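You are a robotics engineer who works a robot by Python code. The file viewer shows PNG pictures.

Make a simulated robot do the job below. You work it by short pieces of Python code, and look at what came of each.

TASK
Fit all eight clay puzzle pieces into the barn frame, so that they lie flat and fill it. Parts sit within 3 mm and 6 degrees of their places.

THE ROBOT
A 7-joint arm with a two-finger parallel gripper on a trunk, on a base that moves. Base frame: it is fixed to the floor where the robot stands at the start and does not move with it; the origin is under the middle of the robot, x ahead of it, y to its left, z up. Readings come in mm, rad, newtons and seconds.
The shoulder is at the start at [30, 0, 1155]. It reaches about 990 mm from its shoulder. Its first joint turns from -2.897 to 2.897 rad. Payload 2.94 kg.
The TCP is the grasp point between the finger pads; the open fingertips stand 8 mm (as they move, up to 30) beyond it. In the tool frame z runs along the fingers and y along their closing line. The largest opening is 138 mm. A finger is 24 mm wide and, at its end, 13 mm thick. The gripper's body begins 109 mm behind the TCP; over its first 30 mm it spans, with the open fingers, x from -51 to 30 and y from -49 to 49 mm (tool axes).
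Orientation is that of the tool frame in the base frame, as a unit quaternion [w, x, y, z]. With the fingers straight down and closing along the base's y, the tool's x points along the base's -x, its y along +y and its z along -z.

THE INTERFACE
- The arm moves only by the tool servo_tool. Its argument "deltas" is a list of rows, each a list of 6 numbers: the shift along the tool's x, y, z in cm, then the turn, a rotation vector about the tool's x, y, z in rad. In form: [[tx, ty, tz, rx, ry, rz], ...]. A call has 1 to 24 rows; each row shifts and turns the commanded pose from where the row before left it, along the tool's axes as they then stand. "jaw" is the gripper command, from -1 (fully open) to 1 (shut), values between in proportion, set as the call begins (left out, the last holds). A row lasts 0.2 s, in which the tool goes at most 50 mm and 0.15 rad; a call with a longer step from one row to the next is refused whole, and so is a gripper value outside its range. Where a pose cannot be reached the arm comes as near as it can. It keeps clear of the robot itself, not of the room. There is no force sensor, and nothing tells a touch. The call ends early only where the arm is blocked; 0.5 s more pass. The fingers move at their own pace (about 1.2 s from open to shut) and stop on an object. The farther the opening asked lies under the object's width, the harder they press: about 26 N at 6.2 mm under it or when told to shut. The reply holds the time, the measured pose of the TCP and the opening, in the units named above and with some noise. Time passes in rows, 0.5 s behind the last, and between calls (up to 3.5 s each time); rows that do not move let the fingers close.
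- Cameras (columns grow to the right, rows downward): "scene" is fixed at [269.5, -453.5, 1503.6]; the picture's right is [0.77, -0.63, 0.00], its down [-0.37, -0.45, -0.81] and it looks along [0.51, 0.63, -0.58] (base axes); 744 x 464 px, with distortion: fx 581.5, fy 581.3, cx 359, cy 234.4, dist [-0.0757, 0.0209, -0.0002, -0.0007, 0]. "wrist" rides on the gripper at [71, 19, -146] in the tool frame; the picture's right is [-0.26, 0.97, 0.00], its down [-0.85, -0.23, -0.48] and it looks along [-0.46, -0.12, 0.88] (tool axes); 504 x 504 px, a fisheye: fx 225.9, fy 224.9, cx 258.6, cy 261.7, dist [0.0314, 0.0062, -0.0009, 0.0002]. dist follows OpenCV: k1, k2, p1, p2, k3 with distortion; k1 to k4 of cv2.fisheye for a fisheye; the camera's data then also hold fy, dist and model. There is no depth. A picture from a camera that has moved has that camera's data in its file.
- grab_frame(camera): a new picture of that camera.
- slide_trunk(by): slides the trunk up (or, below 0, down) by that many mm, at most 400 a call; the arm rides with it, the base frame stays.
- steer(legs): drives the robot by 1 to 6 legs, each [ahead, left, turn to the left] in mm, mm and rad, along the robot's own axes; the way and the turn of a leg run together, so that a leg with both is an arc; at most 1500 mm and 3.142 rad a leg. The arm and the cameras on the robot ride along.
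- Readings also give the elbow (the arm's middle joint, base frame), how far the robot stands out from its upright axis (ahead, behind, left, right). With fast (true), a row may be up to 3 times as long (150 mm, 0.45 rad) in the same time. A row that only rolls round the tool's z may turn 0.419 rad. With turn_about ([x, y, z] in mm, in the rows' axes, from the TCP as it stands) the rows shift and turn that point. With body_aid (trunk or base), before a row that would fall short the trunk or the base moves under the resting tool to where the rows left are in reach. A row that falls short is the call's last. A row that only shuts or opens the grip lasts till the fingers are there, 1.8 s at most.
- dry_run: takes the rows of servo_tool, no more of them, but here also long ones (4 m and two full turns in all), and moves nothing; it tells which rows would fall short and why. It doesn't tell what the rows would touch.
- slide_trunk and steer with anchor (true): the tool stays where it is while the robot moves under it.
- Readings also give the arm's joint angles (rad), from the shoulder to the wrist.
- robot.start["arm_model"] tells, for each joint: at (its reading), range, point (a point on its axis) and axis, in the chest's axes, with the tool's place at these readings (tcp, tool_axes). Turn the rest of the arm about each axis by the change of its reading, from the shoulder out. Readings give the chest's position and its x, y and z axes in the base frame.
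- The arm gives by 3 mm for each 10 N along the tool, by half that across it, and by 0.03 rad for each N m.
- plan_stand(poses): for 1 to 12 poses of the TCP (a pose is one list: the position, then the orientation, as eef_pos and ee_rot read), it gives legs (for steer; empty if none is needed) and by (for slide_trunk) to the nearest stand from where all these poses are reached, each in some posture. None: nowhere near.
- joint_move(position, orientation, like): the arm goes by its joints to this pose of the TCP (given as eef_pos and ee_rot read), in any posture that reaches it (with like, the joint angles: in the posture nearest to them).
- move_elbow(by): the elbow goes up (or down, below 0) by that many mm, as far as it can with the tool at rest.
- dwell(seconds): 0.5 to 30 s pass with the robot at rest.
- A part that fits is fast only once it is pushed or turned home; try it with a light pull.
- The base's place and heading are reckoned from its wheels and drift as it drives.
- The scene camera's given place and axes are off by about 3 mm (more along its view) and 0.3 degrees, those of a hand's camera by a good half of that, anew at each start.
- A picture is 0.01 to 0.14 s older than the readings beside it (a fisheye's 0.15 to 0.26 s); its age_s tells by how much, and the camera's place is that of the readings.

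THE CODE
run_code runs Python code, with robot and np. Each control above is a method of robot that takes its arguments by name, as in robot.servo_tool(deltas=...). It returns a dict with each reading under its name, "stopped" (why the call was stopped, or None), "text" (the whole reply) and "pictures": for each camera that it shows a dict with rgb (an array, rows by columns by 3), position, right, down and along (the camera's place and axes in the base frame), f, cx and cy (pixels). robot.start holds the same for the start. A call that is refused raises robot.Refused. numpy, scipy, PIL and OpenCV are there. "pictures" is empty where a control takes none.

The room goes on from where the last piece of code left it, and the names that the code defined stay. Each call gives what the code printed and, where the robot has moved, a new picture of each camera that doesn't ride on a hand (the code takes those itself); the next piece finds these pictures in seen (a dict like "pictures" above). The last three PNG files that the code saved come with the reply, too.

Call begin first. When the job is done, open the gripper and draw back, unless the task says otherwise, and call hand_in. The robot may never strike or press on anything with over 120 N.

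Request:
begin()

```text
The code runs in /workdir/runs/start0.
time_s: 0.0
eef_pos: [316.2, 334.7, 1007.3]
ee_rot: [0.0, 0.0, 1.0, 0.0]
opening: 138.1
joint angles: [-0.733, 0.346, 0.157, 1.944, -0.07, 0.857, 0.925]
elbow: [140.7, 110.3, 1484.3]
trunk travel left (down, up): [-375.0, 79.0]
robot x, y, heading: [-4.0, -0.1, -0.002]
stands out: [367.0, 283.0, 427.0, 283.0]
chest position: [-0.3, 1.0, 1155.2]
chest axes: [[1.0, 0.0, 0.0], [0.0, 1.0, 0.0], [0.0, 0.0, 1.0]]
at 0 s; pictures: scene
```

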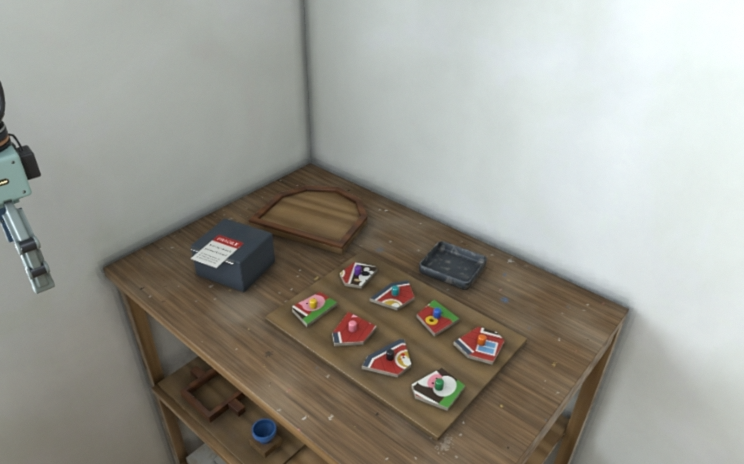

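```python
import cv2, json
from PIL import Image
s=robot.start
for k,v in s.items():
    if k not in('pictures',): print(k, v)
p=s['pictures']['scene']
print({k:v for k,v in p.items() if k!='rgb'})
im=p['rgb']
Image.fromarray(im[150:450,170:560]).resize((1560,1200),Image.LANCZOS).save('a.png')
w=robot.grab_frame(camera='wrist')
print(w['text'])
pw=w['pictures']['wrist']
print({k:v for k,v in pw.items() if k!='rgb'})
Image.fromarray(pw['rgb']).save('w.png')
```

```text
stopped None
text time_s: 0.0
eef_pos: [316.2, 334.7, 1007.3]
ee_rot: [0.0, 0.0, 1.0, 0.0]
opening: 138.1
joint angles: [-0.733, 0.346, 0.157, 1.944, -0.07, 0.857, 0.925]
elbow: [140.7, 110.3, 1484.3]
trunk travel left (down, up): [-375.0, 79.0]
robot x, y, heading: [-4.0, -0.1, -0.002]
stands out: [367.0, 283.0, 427.0, 283.0]
chest position: [-0.3, 1.0, 1155.2]
chest axes: [[1.0, 0.0, 0.0], [0.0, 1.0, 0.0], [0.0, 0.0, 1.0]]
time_s 0.0
eef_pos [316.2, 334.7, 1007.3]
ee_rot [0.0, 0.0, 1.0, 0.0]
opening 138.1
joint angles [-0.733, 0.346, 0.157, 1.944, -0.07, 0.857, 0.925]
elbow [140.7, 110.3, 1484.3]
trunk travel left (down, up) [-375.0, 79.0]
robot x, y, heading [-4.0, -0.1, -0.002]
stands out [367.0, 283.0, 427.0, 283.0]
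chest position [-0.3, 1.0, 1155.2]
chest axes [[1.0, 0.0, 0.0], [0.0, 1.0, 0.0], [0.0, 0.0, 1.0]]
arm_model {'at': [-0.73217, 0.34558, 0.15638, 1.9443, -0.06964, 0.85696, 0.92502], 'range': [[-2.86234, 2.86234], [-1.46608, 2.05949], [-2.56563, 2.56563], [0.03491, 2.56563], [-2.86234, 2.86234], [-2.00713, 2.00713], [-3.00197, 3.00197]], 'point': [[30.0, 0.0, -140.0], [30.0, 0.0, 0.0], [57.2, 24.5, 101.6], [140.8, 106.8, 327.3], [207.1, 190.8, 279.7], [315.3, 334.4, 123.8], [315.3, 334.4, 53.8]], 'axis': [[0.0, 0.0, -1.0], [-0.6685, 0.7437, 0.0], [0.252, 0.2265, 0.9409], [-0.7693, 0.6367, 0.0528], [0.4547, 0.6037, -0.6549], [-0.7987, 0.6017, 0.0001], [-0.0002, 0.0, -1.0]], 'slides': [False, False, False, False, False, False, False], 'tcp': [315.3, 334.4, -148.2], 'tool_axes': [[-1.0, -0.0001, 0.0002], [-0.0001, 1.0, 0.0], [-0.0002, 0.0, -1.0]]}
{'position': array([ 269.5, -453.5, 1503.6]), 'right': array([ 0.7733, -0.634 ,  0.    ]), 'down': array([-0.3705, -0.4519, -0.8115]), 'along': array([ 0.5145,  0.6276, -0.5844]), 'f': 581.5, 'cx': 359.0, 'cy': 234.4, 'fy': 581.3, 'dist': array([-0.0757,  0.0209, -0.0002, -0.0007,  0.    ]), 'model': 'radial', 'age_s': 0.12}
taken
{'position': array([ 244. ,  352.6, 1151.2]), 'right': array([2.624e-01, 9.650e-01, 4.000e-04]), 'down': array([ 0.8488, -0.2309,  0.4757]), 'along': array([ 0.4592, -0.1245, -0.8796]), 'f': 225.9, 'cx': 258.6, 'cy': 261.7, 'fy': 224.9, 'dist': array([ 0.0314,  0.0062, -0.0009,  0.0002]), 'model': 'fisheye', 'age_s': 0.159}
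at 0 s; pictures: a.png, w.png
```

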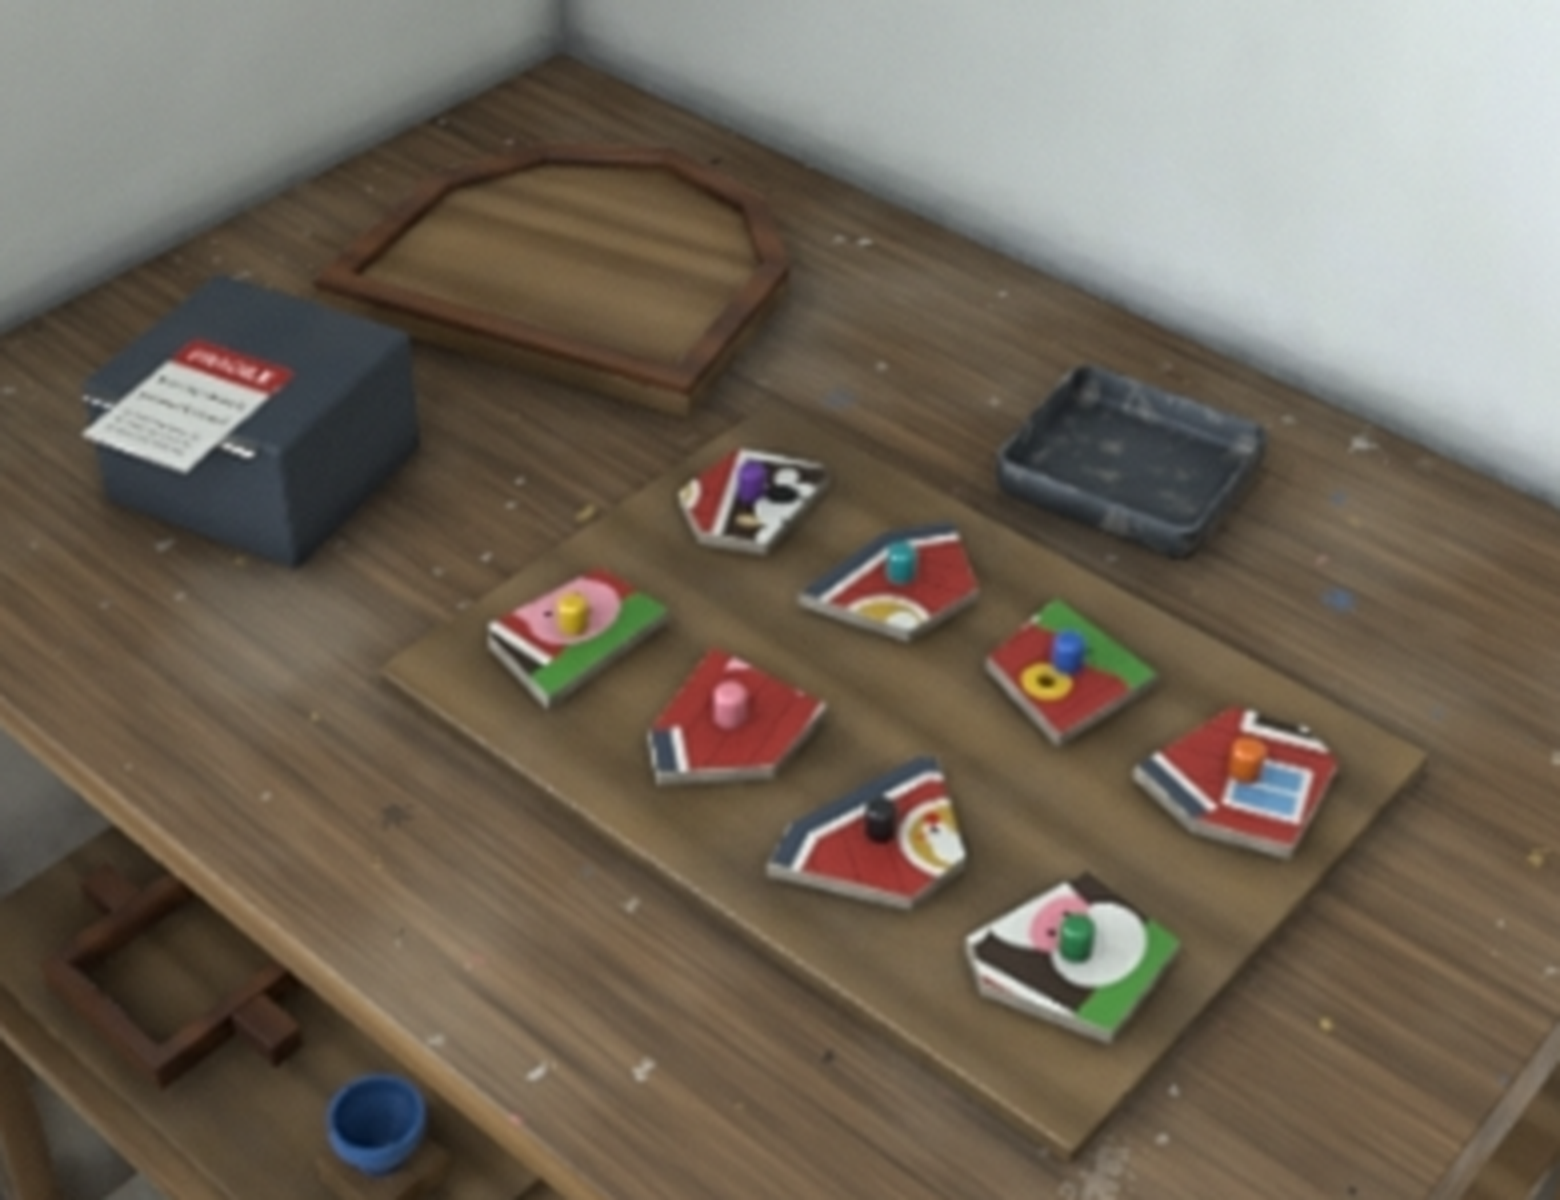

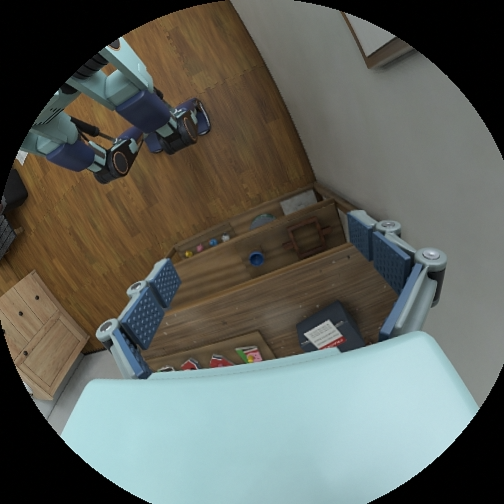

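```python
from scipy.spatial.transform import Rotation as Rot
from scipy.optimize import least_squares, minimize
def Kof(p): return np.array([[p['f'],0,p['cx']],[0,p['fy'],p['cy']],[0,0,1.]])
def Rof(p):
    R=np.array([p['right'],p['down'],p['along']],float)
    u,_,vt=np.linalg.svd(R); return u@vt
def proj(p,X):
    X=np.asarray(X,float); sh=X.shape[:-1]
    c=(X.reshape(-1,3)-p['position'])@Rof(p).T
    d=p['dist']
    if p['model']=='fisheye':
        r=np.hypot(c[:,0],c[:,1]); th=np.arctan2(r,c[:,2]); t2=th*th
        td=th*(1+d[0]*t2+d[1]*t2**2+d[2]*t2**3+d[3]*t2**4)
        s=td/np.maximum(r,1e-9); x=c[:,0]*s; y=c[:,1]*s
    else:
        a=c[:,0]/c[:,2]; b=c[:,1]/c[:,2]; r2=a*a+b*b
        k=1+d[0]*r2+d[1]*r2**2+d[4]*r2**3
        x=a*k+2*d[2]*a*b+d[3]*(r2+2*a*a); y=b*k+d[2]*(r2+2*b*b)+2*d[3]*a*b
    return np.stack([p['f']*x+p['cx'],p['fy']*y+p['cy']],-1).reshape(sh+(2,))
def ray(p,uv):
    uv=np.asarray(uv,float); sh=uv.shape[:-1]; uv=uv.reshape(-1,2)
    d=p['dist']
    if p['model']=='fisheye':
        x=(uv[:,0]-p['cx'])/p['f']; y=(uv[:,1]-p['cy'])/p['fy']; td=np.hypot(x,y); th=td.copy()
        for _ in range(20):
            t2=th*th; th=td/(1+d[0]*t2+d[1]*t2**2+d[2]*t2**3+d[3]*t2**4)
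        s=np.sin(th)/np.maximum(td,1e-9); c=np.stack([x*s,y*s,np.cos(th)],-1)
    else:
        n=cv2.undistortPoints(uv.reshape(-1,1,2),Kof(p),np.array(d)).reshape(-1,2)
        c=np.c_[n,np.ones(len(n))]; c/=np.linalg.norm(c,axis=1)[:,None]
    return (c@Rof(p)).reshape(sh+(3,))
def onz(p,uv,z):
    r=ray(p,uv); t=(z-p['position'][2])/r[...,2]
    return p['position']+r*t[...,None]
def tri(obs):
    A=np.zeros((3,3)); b=np.zeros(3)
    for p,uv in obs:
        r=ray(p,uv); M=np.eye(3)-np.outer(r,r); A+=M; b+=M@p['position']
    X=np.linalg.solve(A,b)
    return X,[np.round(proj(p,X)-uv,1) for p,uv in obs]
def ortho(p,x0,x1,y0,y1,z,s=2.):
    # image: up = +x, right = -y
    xs=x1-(np.arange(int((x1-x0)*s))+.5)/s; ys=y1-(np.arange(int((y1-y0)*s))+.5)/s
    X,Y=np.meshgrid(xs,ys,indexing='ij')
    uv=proj(p,np.stack([X,Y,np.full_like(X,z)],-1)).astype(np.float32)
    return cv2.remap(p['rgb'],uv[...,0],uv[...,1],cv2.INTER_CUBIC)
def save(a,n): Image.fromarray(a).save(n)
def crop(p,u0,u1,v0,v1,k): return cv2.resize(p['rgb'][v0:v1,u0:u1],None,fx=k,fy=k,interpolation=cv2.INTER_CUBIC)
S0=p
print(tri([(S0,(266.5,318)),(pw,(260,331))]))
print(tri([(S0,(313,300)),(pw,(253,356))]))
save(crop(pw,140,400,260,390,5),'w.png')
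```

```text
(array([629.17119861, 250.03040475, 762.7213722 ]), [array([ 0.6, -1.6]), array([-0.6, -1.1])])
(array([706.0364177 , 213.38449379, 781.38751408]), [array([-0.5,  1.4]), array([0.5, 0.9])])
at 0 s; pictures: w.png
```

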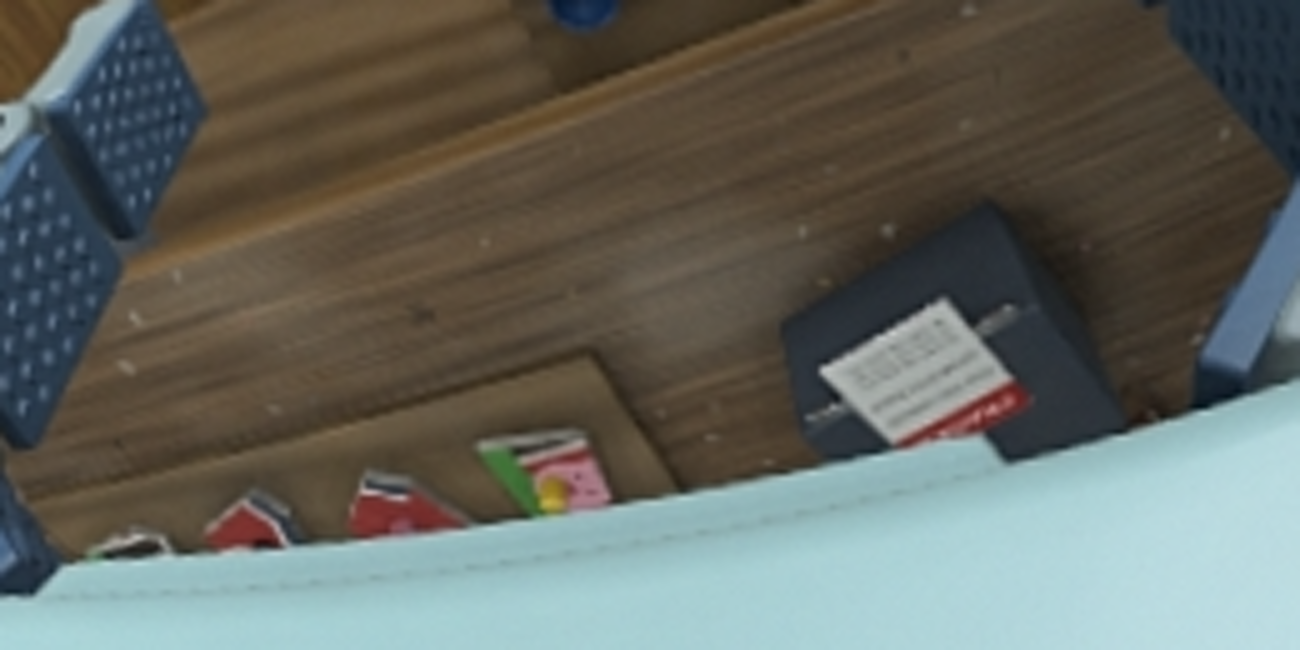

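```python
def grid(img,x0,x1,y0,y1,s,step=50):
    img=img.copy()
    for x in range(int(np.ceil(x0/step))*step,int(x1),step):
        r=int((x1-x)*s); cv2.line(img,(0,r),(12,r),(255,255,0),1); cv2.putText(img,str(x),(14,r+4),0,.45,(255,255,0),1)
    for y in range(int(np.ceil(y0/step))*step,int(y1),step):
        c=int((y1-y)*s); cv2.line(img,(c,0),(c,12),(255,255,0),1); cv2.putText(img,str(y),(c-14,26),0,.45,(255,255,0),1)
    return img
o=ortho(S0,400,1250,-350,800,765,1.3)
save(grid(o,400,1250,-350,800,1.3),'a.png')
```

```text
at 0 s; pictures: a.png
```

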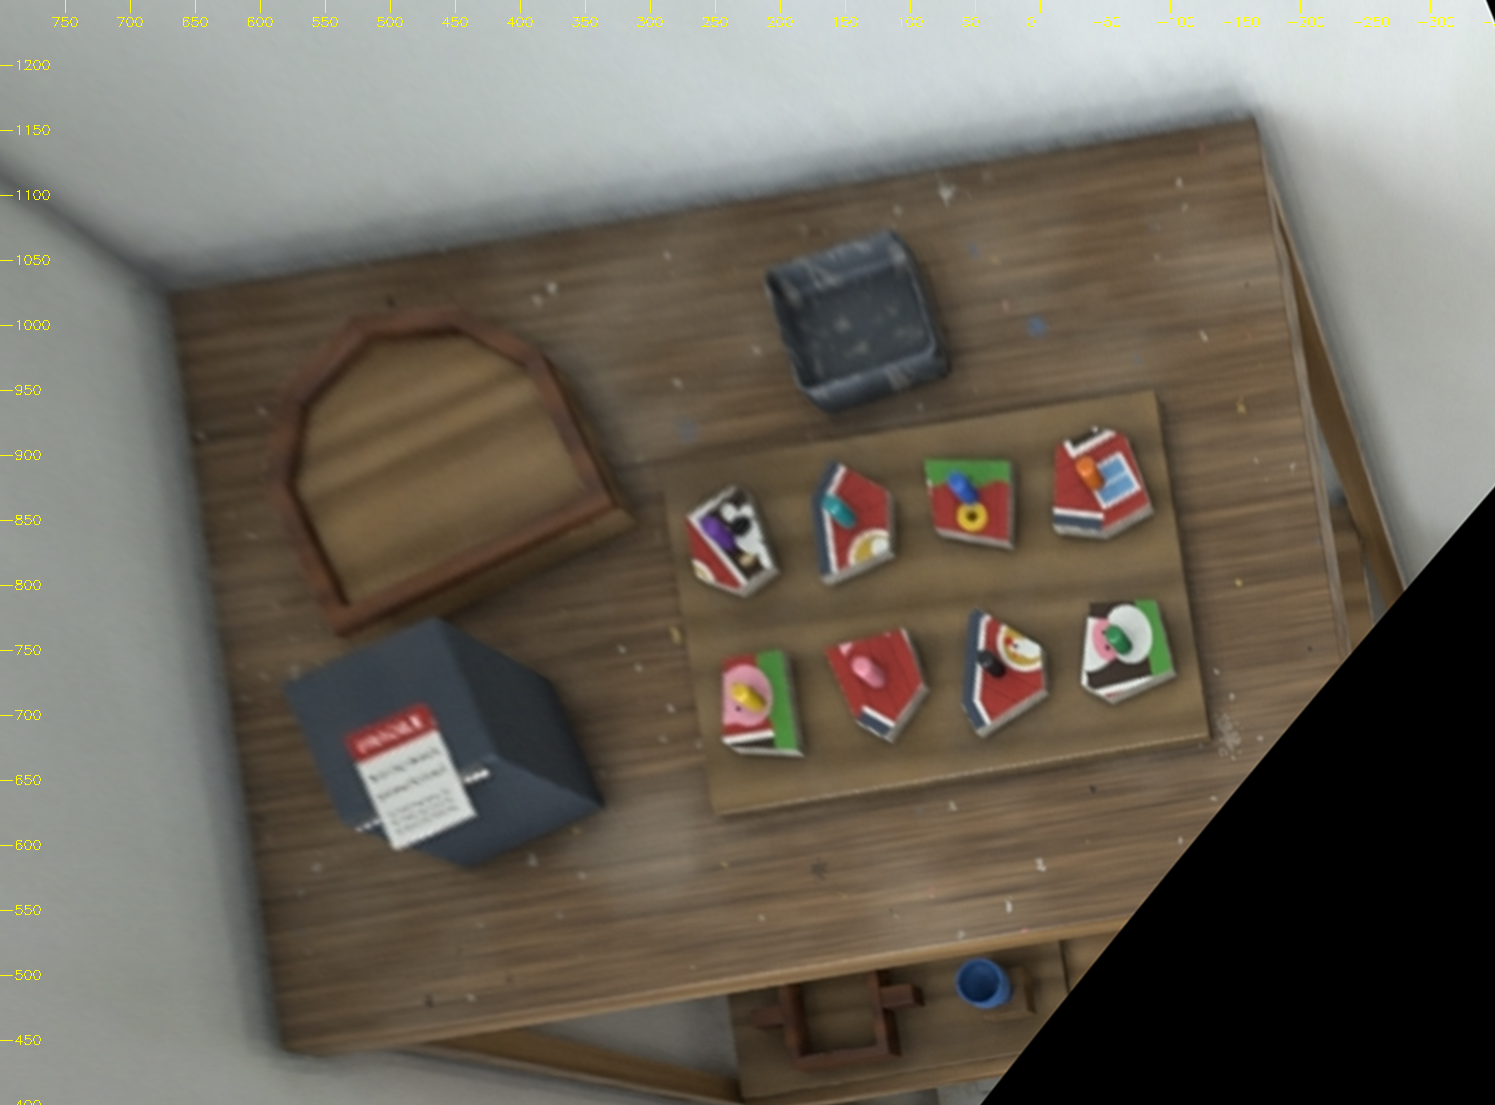

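```python
def qdown(yaw):
    # tool down, yaw about base z; yaw=0: closing along y, camera on the -x side
    R=Rot.from_euler('z',yaw)*Rot.from_quat([0,1,0,0])
    x,y,z,w=R.as_quat(); return [w,x,y,z]
P=[[950,450,790],[900,530,790],[870,-50,790],[740,-60,790],[700,220,790],[820,500,790],[950,450,900],[870,-50,900]]
r=robot.plan_stand(poses=[pp+qdown(0.2) for pp in P]); print(r['text'])
for uv in [(208,110),(200,133),(160,152),(100,183),(135,170),(20,150),(120,40)]:
    print(uv,onz(pw,uv,0).round(),onz(pw,uv,100).round())
save(crop(pw,0,260,20,220,5),'w.png')
```

```text
legs: None
by: None
(208, 110) [-19. 174.   0.] [  4. 189. 100.]
(200, 133) [ 79. 102.   0.] [ 93. 124. 100.]
(160, 152) [  95. -129.    0.] [108. -87. 100.]
(100, 183) [ 102. -560.    0.] [ 114. -481.  100.]
(135, 170) [ 128. -303.    0.] [ 138. -246.  100.]
(20, 150) [ -433. -1164.     0.] [ -374. -1032.   100.]
(120, 40) [-619. -161.    0.] [-544. -117.  100.]
at 0 s; pictures: scene, w.png
```

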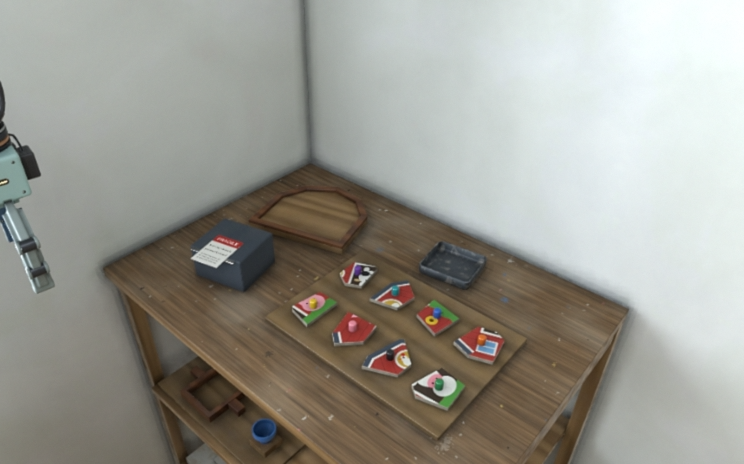

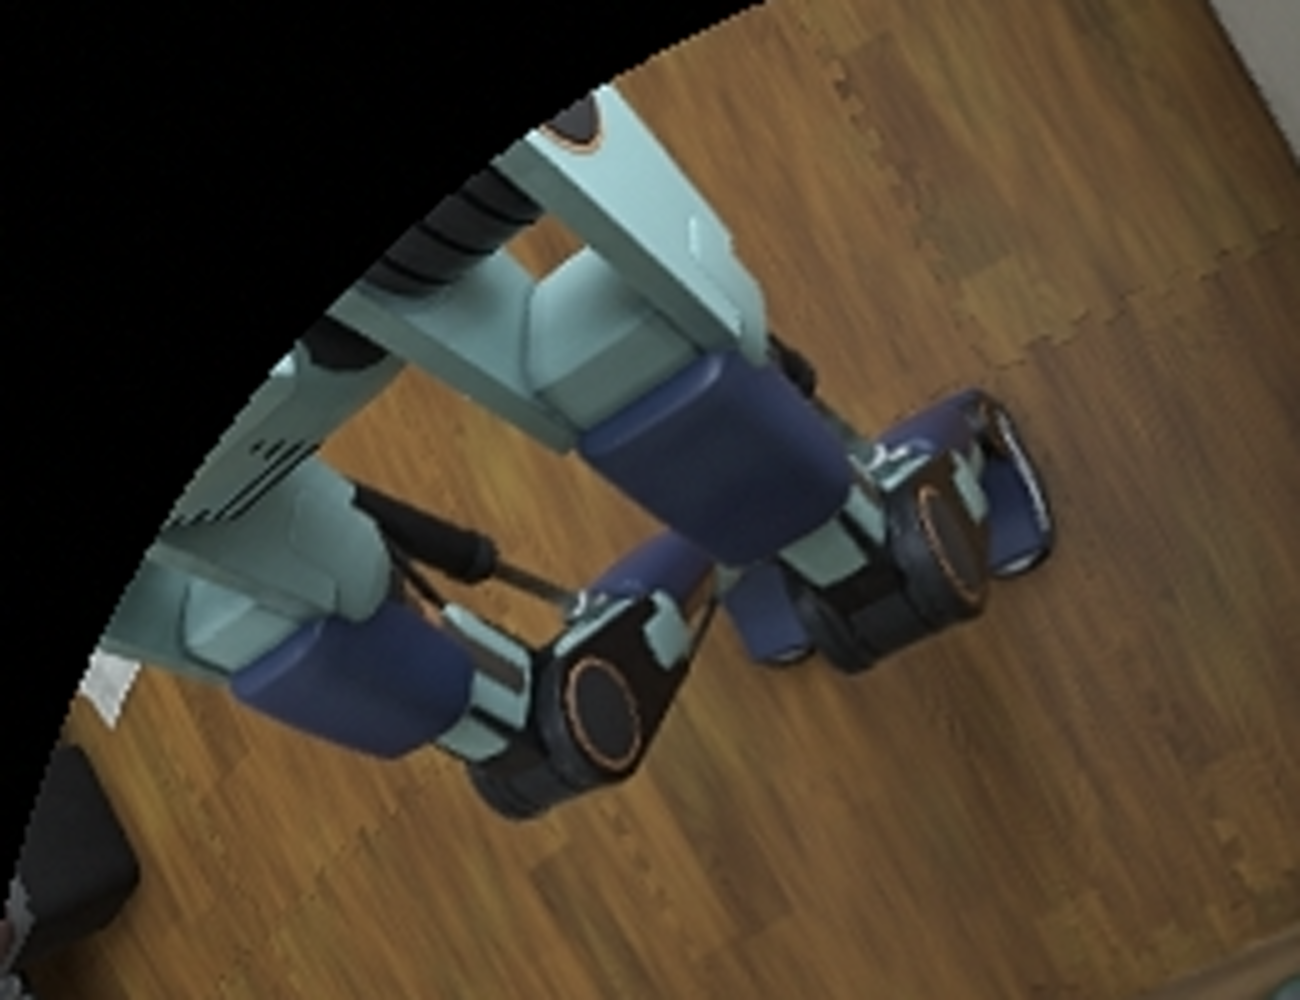

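```python
for P in ([[910,450,800]],[[880,450,800]],[[850,450,800]],[[930,450,800]],[[960,450,800]],[[870,-50,790]],[[870,-50,790],[880,450,800]],[[870,-50,790],[910,450,800]],[[1000,150,790]],[[1050,150,790]]):
    r=robot.plan_stand(poses=[pp+qdown(0.2) for pp in P]); print(P,r['text'].replace('\n',' '))
```

```text
[[910, 450, 800]] legs: [[675.0, 1050.0, 0.0]] by: 0.0
[[880, 450, 800]] legs: [[675.0, 1050.0, 0.0]] by: 0.0
[[850, 450, 800]] legs: [[675.0, 1050.0, 0.0]] by: 0.0
[[930, 450, 800]] legs: [[675.0, 1050.0, 0.0]] by: 0.0
[[960, 450, 800]] legs: [[675.0, 1050.0, 0.0]] by: 0.0
[[870, -50, 790]] legs: [[225.0, -75.0, 0.0]] by: -100.0
[[870, -50, 790], [880, 450, 800]] legs: None by: None
[[870, -50, 790], [910, 450, 800]] legs: None by: None
[[1000, 150, 790]] legs: None by: None
[[1050, 150, 790]] legs: None by: None
at 0 s; pictures: scene
```

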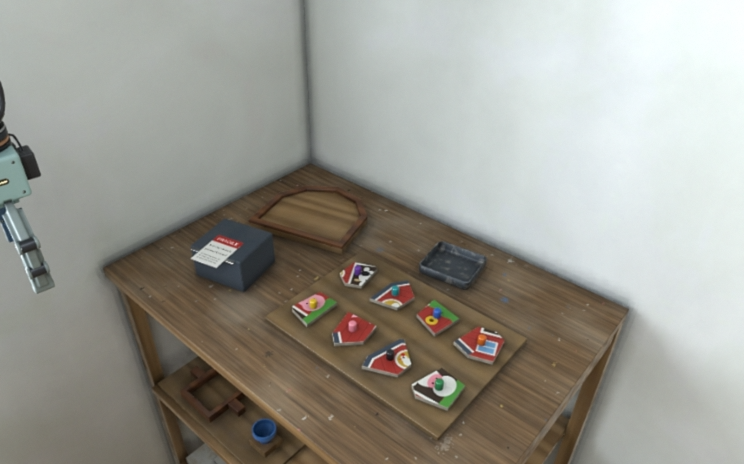

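```python
def q2R(q): return Rot.from_quat([q[1],q[2],q[3],q[0]]).as_matrix()
def R2q(R):
    x,y,z,w=Rot.from_matrix(R).as_quat(); return [float(w),float(x),float(y),float(z)]
def Rd(yaw,tilt=0):
    # degrees. tilt>0: fingers point toward tool -x (away from the camera side)
    return (Rot.from_euler('z',yaw,degrees=True)*Rot.from_quat([0,1,0,0])*Rot.from_euler('y',-tilt,degrees=True)).as_matrix()
ST={'r':robot.start}
def upd(r):
    if 'eef_pos' in r: ST['r']=r
    if r.get('stopped'): print('STOPPED',r['stopped'])
    return r
def pose(): return np.array(ST['r']['eef_pos'],float), q2R(ST['r']['ee_rot'])
def rows_to(p0,R0,p1,R1,step=30,rstep=0.12,n=None):
    rv=Rot.from_matrix(R0.T@R1).as_rotvec()
    if n is None: n=max(1,int(np.ceil(max(np.linalg.norm(p1-p0)/step,np.linalg.norm(rv)/rstep))))
    rows=[];R=R0.copy();dR=Rot.from_rotvec(rv/n).as_matrix()
    for i in range(n):
        rows.append([float(a) for a in list(R.T@(p1-p0)/n/10)+list(rv/n)]); R=R@dR
    return rows
def move(p1,R1=None,step=30,rstep=0.12,jaw=None,quiet=False):
    p0,R0=pose(); p1=np.array(p1,float)
    if R1 is None: R1=R0
    rows=rows_to(p0,R0,p1,R1,step,rstep)
    for i in range(0,len(rows),24):
        kw={} if jaw is None else {'jaw':jaw}
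        r=upd(robot.servo_tool(deltas=rows[i:i+24],**kw))
        if r.get('stopped'): break
    p,R=pose()
    if not quiet: print('at',p,'err',(p-p1).round(1),np.degrees(Rot.from_matrix(R@R1.T).as_rotvec()).round(2),'open',r['opening'],'q',r['joint angles'])
    return r
print(Rd(0,20)[:,2])
r=move([170,370,1030],Rd(0))
print(r['text'])
print(list(r['pictures'].keys()))
```

```text
[ 0.34202014  0.         -0.93969262]
at [ 169.4  369.1 1029.8] err [-0.6 -0.9 -0.2] [ 0.   -0.11  0.  ] open 138.1 q [-0.972, 0.208, 0.265, 2.07, -0.073, 0.871, 1.279]
time_s: 1.8
eef_pos: [169.4, 369.1, 1029.8]
ee_rot: [0.001, 0.0, 1.0, 0.0]
opening: 138.1
joint angles: [-0.972, 0.208, 0.265, 2.07, -0.073, 0.871, 1.279]
elbow: [84.2, 96.3, 1499.6]
joints allow a turn about the tool's z of: [1.745, -5.236]
trunk travel left (down, up): [-375.0, 79.0]
robot x, y, heading: [-4.0, -0.1, -0.002]
stands out: [283.0, 283.0, 463.0, 283.0]
chest position: [-0.1, 1.0, 1155.2]
chest axes: [[1.0, 0.0, -0.0002], [0.0, 1.0, 0.0], [0.0002, 0.0, 1.0]]
[]
at 2 s; pictures: scene
```

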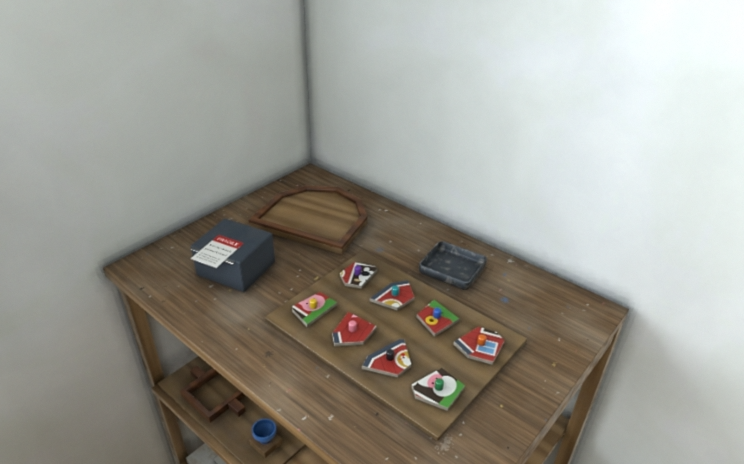

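```python
PIC={}
def snap(name=None,wait=0.5):
    if wait: upd(robot.dwell(seconds=wait))
    g=robot.grab_frame(camera='wrist'); pw=dict(g['pictures']['wrist']); pw['tcp'],pw['Rt']=pose()
    if name: PIC[name]=pw
    return pw
PIC['w0']=pw
move([400,300,1030],Rd(0)); snap('a1')
move([590,340,980],Rd(15)); snap('a2')
move([650,100,980],Rd(0)); snap('a3')
for n in ('a1','a2','a3'): save(cv2.resize(PIC[n]['rgb'],None,fx=2,fy=2,interpolation=cv2.INTER_CUBIC),n+'.png')
```

```text
at [ 399.1  301.4 1029.3] err [-0.9  1.4 -0.7] [0.   0.23 0.  ] open 138.1 q [-0.59, 0.4, 0.113, 1.782, -0.051, 0.965, 0.724]
at [589.9 338.2 979.2] err [-0.1 -1.8 -0.8] [-0.16  0.33  0.06] open 138.1 q [-0.482, 0.958, 0.131, 0.956, -0.112, 1.237, 0.333]
at [650.8 101.  980.5] err [0.8 1.  0.5] [0.46 0.11 0.34] open 138.1 q [-0.122, 0.86, 0.066, 1.131, -0.047, 1.152, 0.18]
at 10 s; pictures: scene, a1.png, a2.png, a3.png
```

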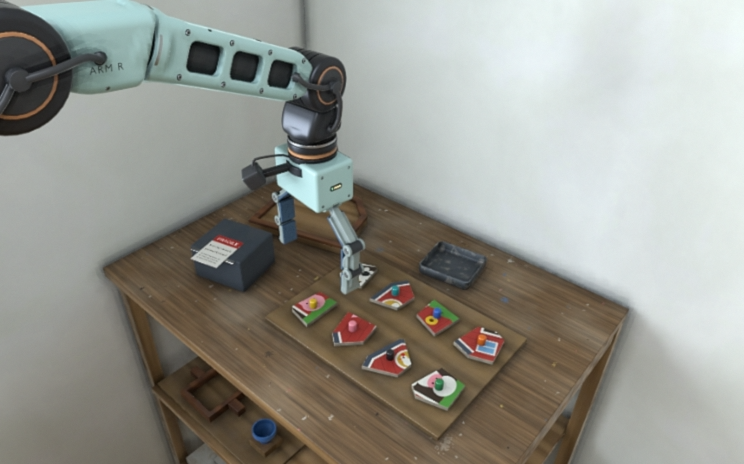

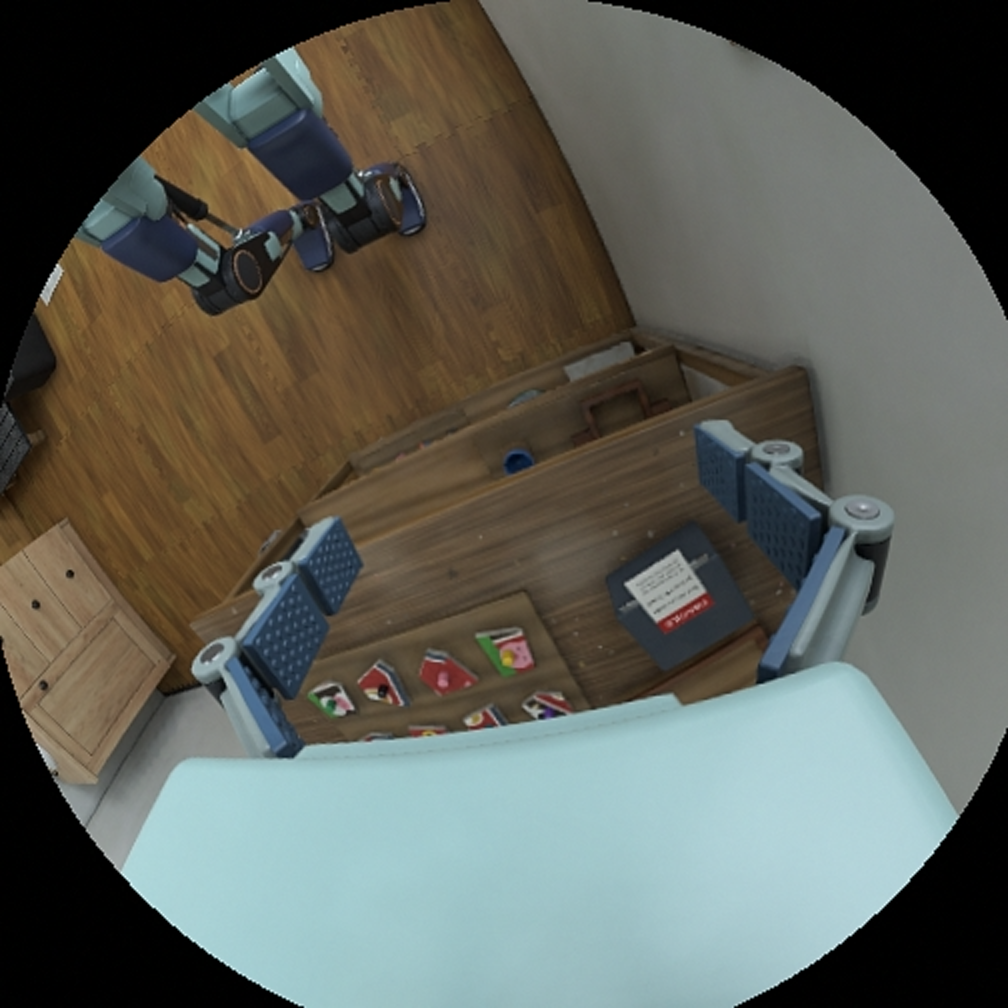

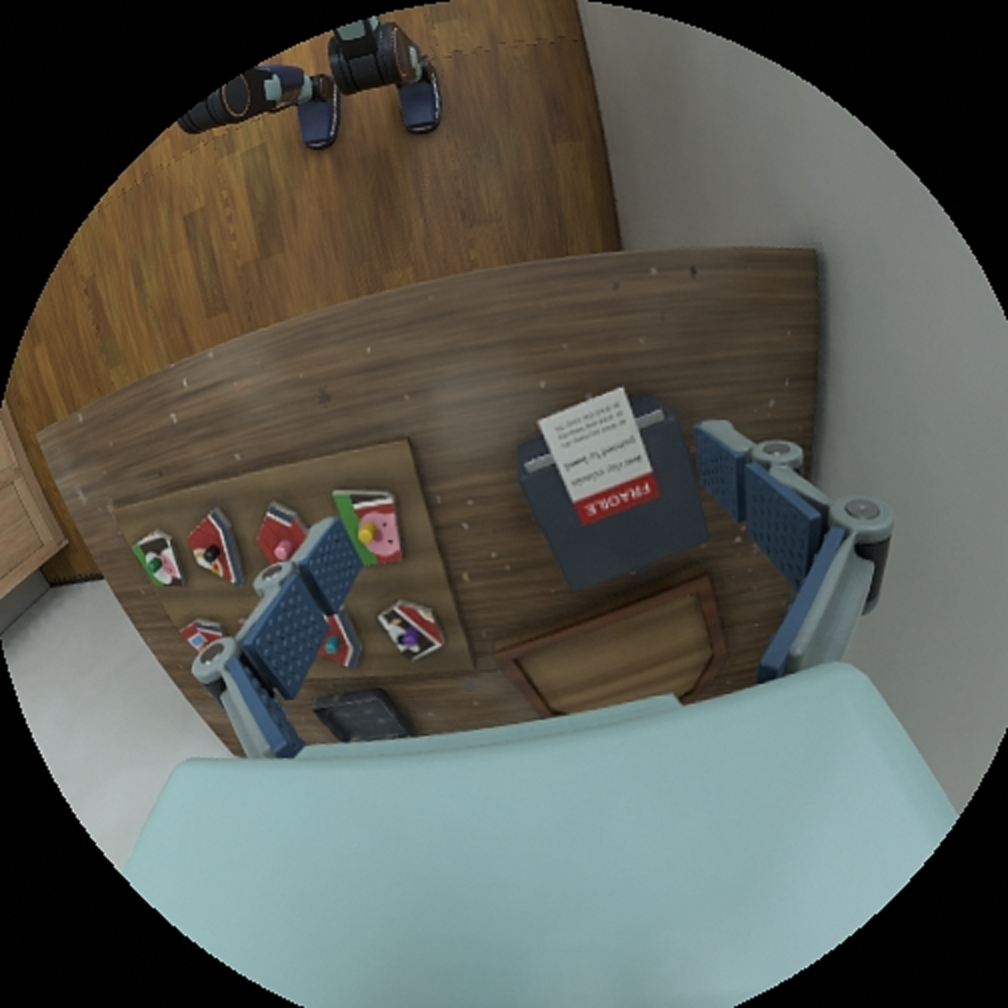

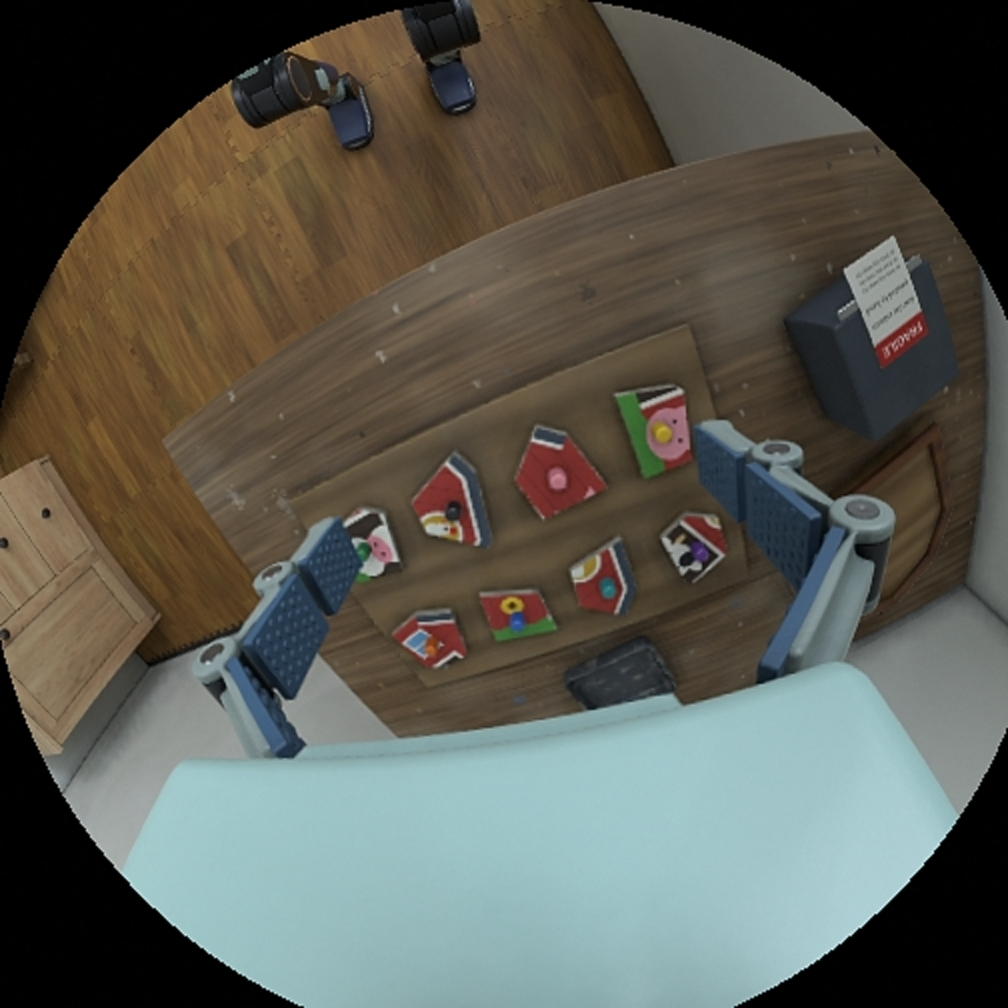

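```python
a1,a2,a3=PIC['a1'],PIC['a2'],PIC['a3']
h=lambda u,v:(u/2-.25,v/2-.25)
print('board corner',tri([(a1,h(527,589)),(a2,h(409,438)),(a3,h(688,324)),(S0,(266,318.5))]))
print('table FL',tri([(a1,h(806,367)),(a2,h(816,249)),(S0,(103,268))]))
print('table FR',tri([(a1,h(191,624)),(a2,h(37,432)),(a3,h(162,440))]))
print('label c1',tri([(a1,h(679,549)),(a2,h(623,387)),(a3,h(895,236)),(S0,(191,258))]))
print('label c2',tri([(a1,h(666,636)),(a2,h(582,525)),(a3,h(884,368)),(S0,(243,242.5))]))
print('box',tri([(a1,h(664,671)),(a2,h(575,590)),(a3,h(874,440)),(S0,(272.5,234))]))
print('frame BR',tri([(a2,h(495,652)),(S0,(342.5,247.5))]))
print('frame BL',tri([(a2,h(708,574)),(a3,h(936,422)),(S0,(249.5,220.5))]))
print('wall floor',[onz(a1,h(*uv),0).round() for uv in [(480,5),(535,105),(590,215),(632,320)]])
print('wall floor',[onz(a2,h(*uv),0).round() for uv in [(578,5),(600,120),(620,245)]])
print('edge',[onz(a2,h(*uv),760).round() for uv in [(200,352),(400,288),(600,253)]])
save(np.rot90(crop(a2,255,345,185,275,10),2).copy(),'a.png')
```

```text
board corner (array([627.12823084, 248.11486821, 763.19524283]), [array([-0.9, -0.3]), array([ 1.1, -0.6]), array([-0.4, -0. ]), array([ 0.7, -1.2])])
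table FL (array([446.48626779, 595.60999294, 754.08016625]), [array([-0.2, -0.8]), array([ 0.1, -0.1]), array([ 0.8, -0.5])])
table FR (array([ 582.8053269 , -253.99070102,  759.72506802]), [array([-0.5, -0.1]), array([-0.2,  0.3]), array([ 0.9, -0.2])])
label c1 (array([569.94957291, 407.52259994, 834.83719647]), [array([-0.5, -0.5]), array([ 0.9, -0.8]), array([-0.6, -0.3]), array([ 1. , -1.1])])
label c2 (array([670.05181231, 384.89652733, 838.97370486]), [array([-0.9, -1.1]), array([ 0.5, -0.8]), array([-0.1, -0.4]), array([ 1.2, -1.9])])
box (array([733.53272119, 382.54070537, 831.75988661]), [array([ 0., -1.]), array([-0.8, -1. ]), array([-0.3,  0.3]), array([ 0.5, -1.9])])
frame BR (array([855.07665283, 312.97355542, 778.50177317]), [array([-0.1, -1.1]), array([ 0.5, -1. ])])
frame BL (array([758.24263475, 525.38958747, 776.64212757]), [array([-0.1, -1.4]), array([-0.3,  0.2]), array([ 0.4, -1.2])])
wall floor [array([-486.,  444.,    0.]), array([-152.,  493.,    0.]), array([162., 546.,   0.]), array([447., 589.,   0.])]
wall floor [array([-268.,  483.,    0.]), array([ 63., 530.,   0.]), array([377., 580.,   0.])]
edge [array([534.,  50., 760.]), array([504., 247., 760.]), array([478., 401., 760.])]
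at 10 s; pictures: a.png
```

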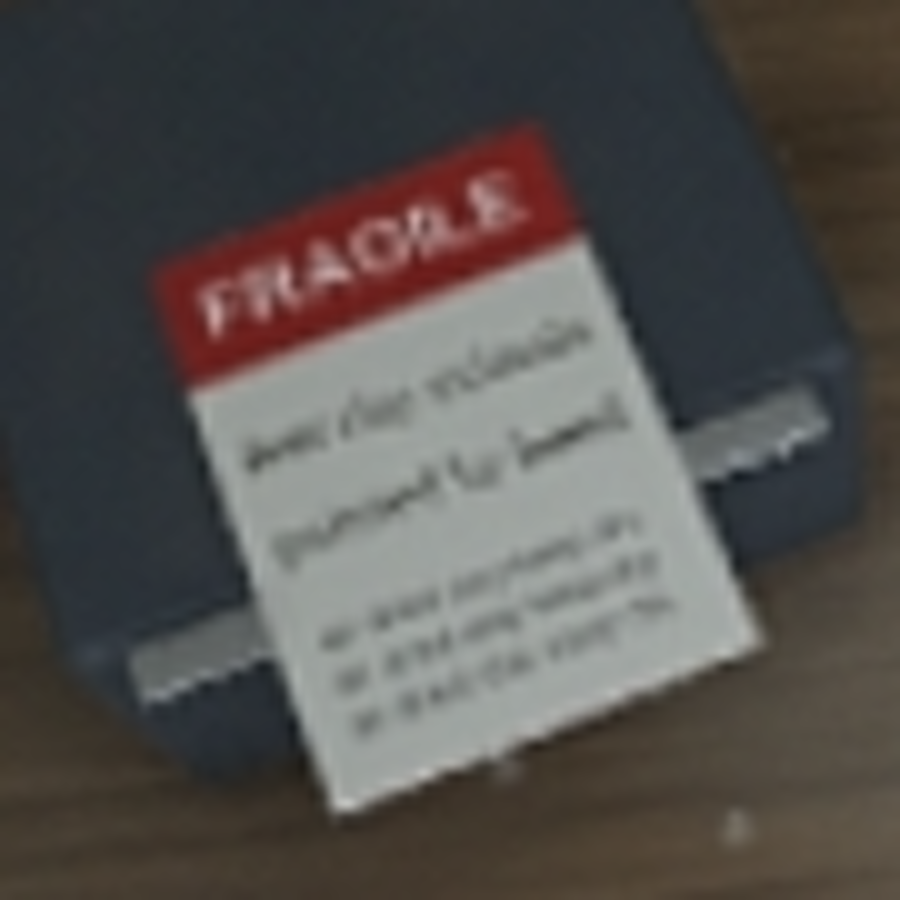

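```python
move([620,50,1000],Rd(0))
r=upd(robot.steer(legs=[[0,0,0.161],[200,175,0]])); print(r['text'])
snap('b1'); save(cv2.resize(PIC['b1']['rgb'],None,fx=2,fy=2,interpolation=cv2.INTER_CUBIC),'a.png')
```

```text
at [619.8  49.7 999.2] err [-0.2 -0.3 -0.8] [ 0.    0.11 -0.11] open 138.1 q [-0.049, 0.726, 0.059, 1.318, -0.044, 1.1, 0.117]
time_s: 13.5
eef_pos: [772.0, 347.4, 1001.1]
ee_rot: [0.001, -0.077, 0.997, -0.002]
opening: 138.1
joint angles: [-0.052, 0.723, 0.056, 1.326, -0.047, 1.094, 0.122]
elbow: [454.1, 265.4, 1399.8]
trunk travel left (down, up): [-375.0, 79.0]
robot x, y, heading: [167.6, 200.3, 0.156]
stands out: [669.0, 283.0, 283.0, 283.0]
chest position: [170.1, 201.8, 1155.8]
chest axes: [[0.9878, 0.1558, 0.0002], [-0.1558, 0.9878, 0.0002], [-0.0002, -0.0002, 1.0]]
at 14 s; pictures: scene, a.png
```

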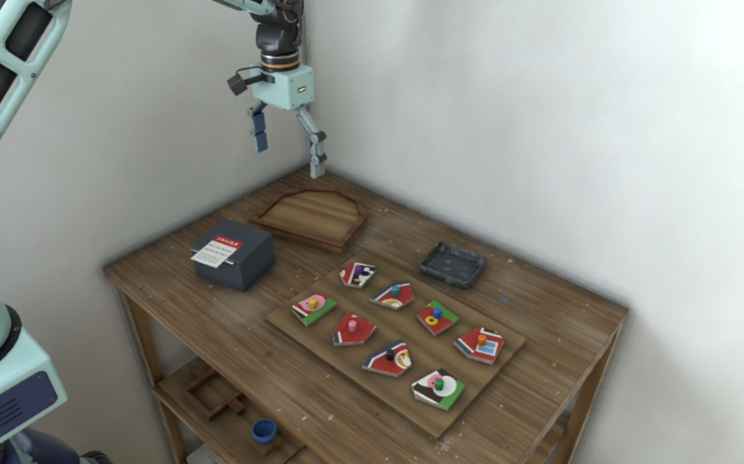

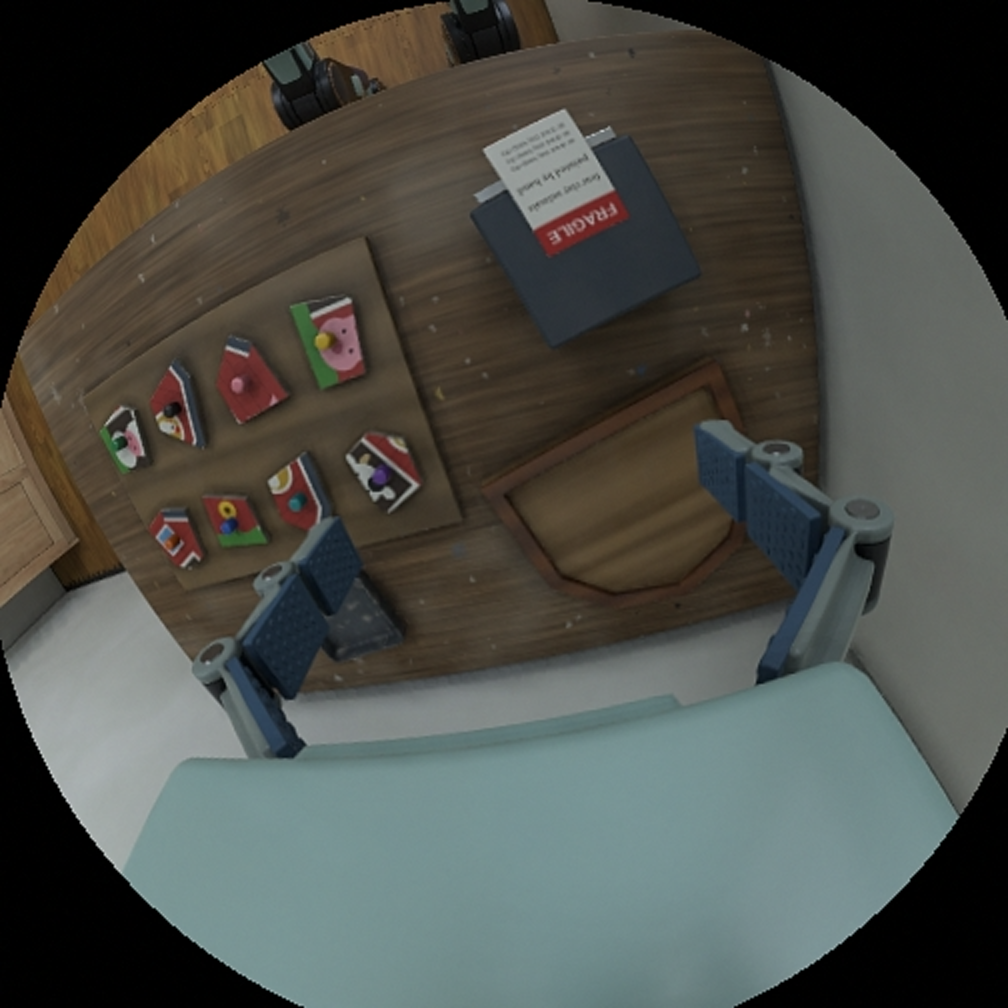

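```python
b1=PIC['b1']
print(onz(b1,h(366,236),763),onz(b1,h(481,488),778),onz(b1,h(717,358),778), onz(b1,h(551,348),832))
th=np.radians(9.1); UV=np.array([[np.cos(th),np.sin(th)],[-np.sin(th),np.cos(th)]])
print('edge',[ (UV@onz(b1,h(*uv),760)[:2]).round() for uv in [(100,255),(292,130),(455,65),(556,42)]])
print('left',[ (UV@onz(b1,h(*uv),760)[:2]).round() for uv in [(780,100),(812,300),(818,400)]])
print('back',[ (UV@onz(b1,h(*uv),760)[:2]).round() for uv in [(400,685),(700,622)]])
print('robot',UV@np.array(ST['r']['robot x, y, heading'][:2]),UV@np.array(ST['r']['chest position'][:2]))
save(np.rot90(crop(b1,230,325,45,135,10),2).copy(),'a.png')
```

```text
[625.99123056 240.33755998 763.        ] [857.16853242 304.98951462 778.        ] [757.49768812 517.85688194 778.        ] [735.05548324 374.76936053 832.        ]
edge [array([ 528., -145.]), array([534., 104.]), array([534., 249.]), array([535., 332.])]
left [array([608., 513.]), array([795., 505.]), array([893., 504.])]
back [array([1138.,  -28.]), array([1134.,  357.])]
robot [197.41454506 171.53628595] [200.34943106 172.78786264]
at 14 s; pictures: a.png
```

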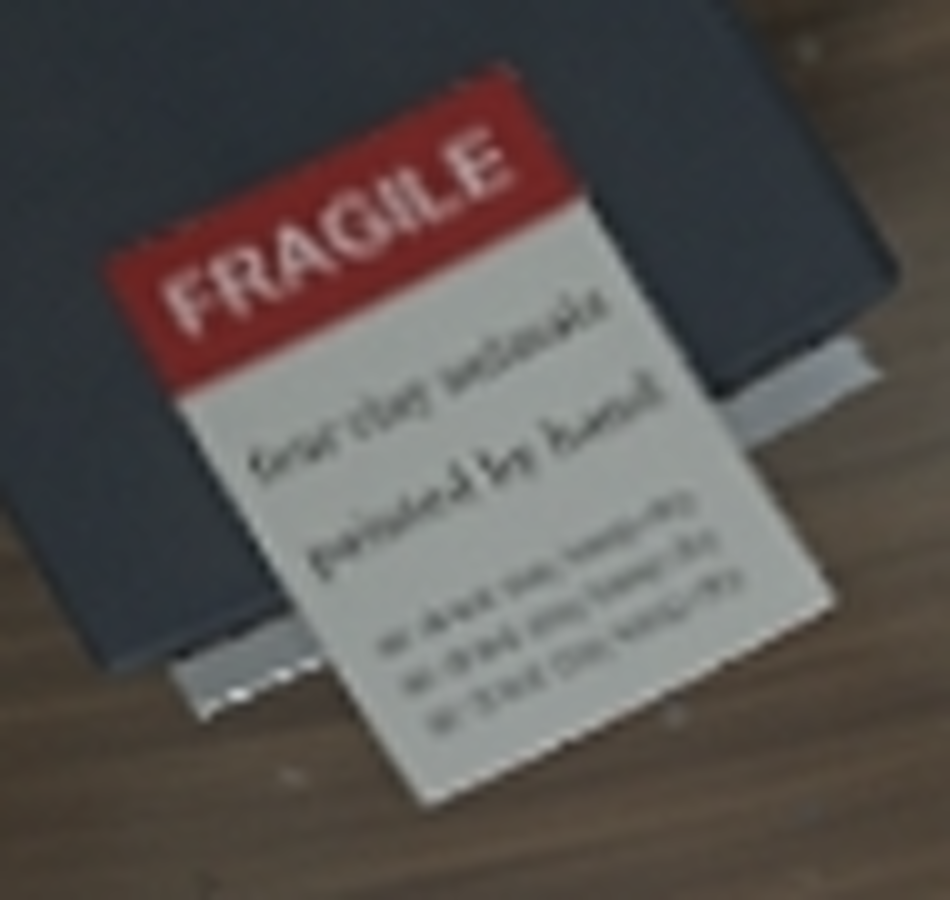

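```python
r=upd(robot.slide_trunk(by=-70,anchor=True)); print(r['text'])
move([560,260,1000],Rd(9)); snap('b2'); save(cv2.resize(PIC['b2']['rgb'],None,fx=2,fy=2,interpolation=cv2.INTER_CUBIC),'a.png')
```

```text
time_s: 15.8
eef_pos: [772.7, 349.2, 1001.8]
ee_rot: [0.001, -0.077, 0.997, -0.002]
opening: 138.1
joint angles: [-0.052, 0.656, 0.058, 1.23, -0.042, 1.253, 0.117]
elbow: [440.1, 263.0, 1350.4]
trunk travel left (down, up): [-305.0, 149.0]
robot x, y, heading: [167.9, 200.7, 0.156]
stands out: [669.0, 283.0, 283.0, 283.0]
chest position: [169.2, 201.3, 1084.6]
chest axes: [[0.9878, 0.1558, 0.0], [-0.1558, 0.9878, 0.0], [0.0, 0.0, 1.0]]
at [560.  259.6 998.4] err [ 0.  -0.4 -1.6] [-0.09 -0.35 -0.28] open 138.1 q [0.042, 0.059, 0.033, 2.117, -0.007, 0.958, 0.002]
at 18 s; pictures: scene, a.png
```

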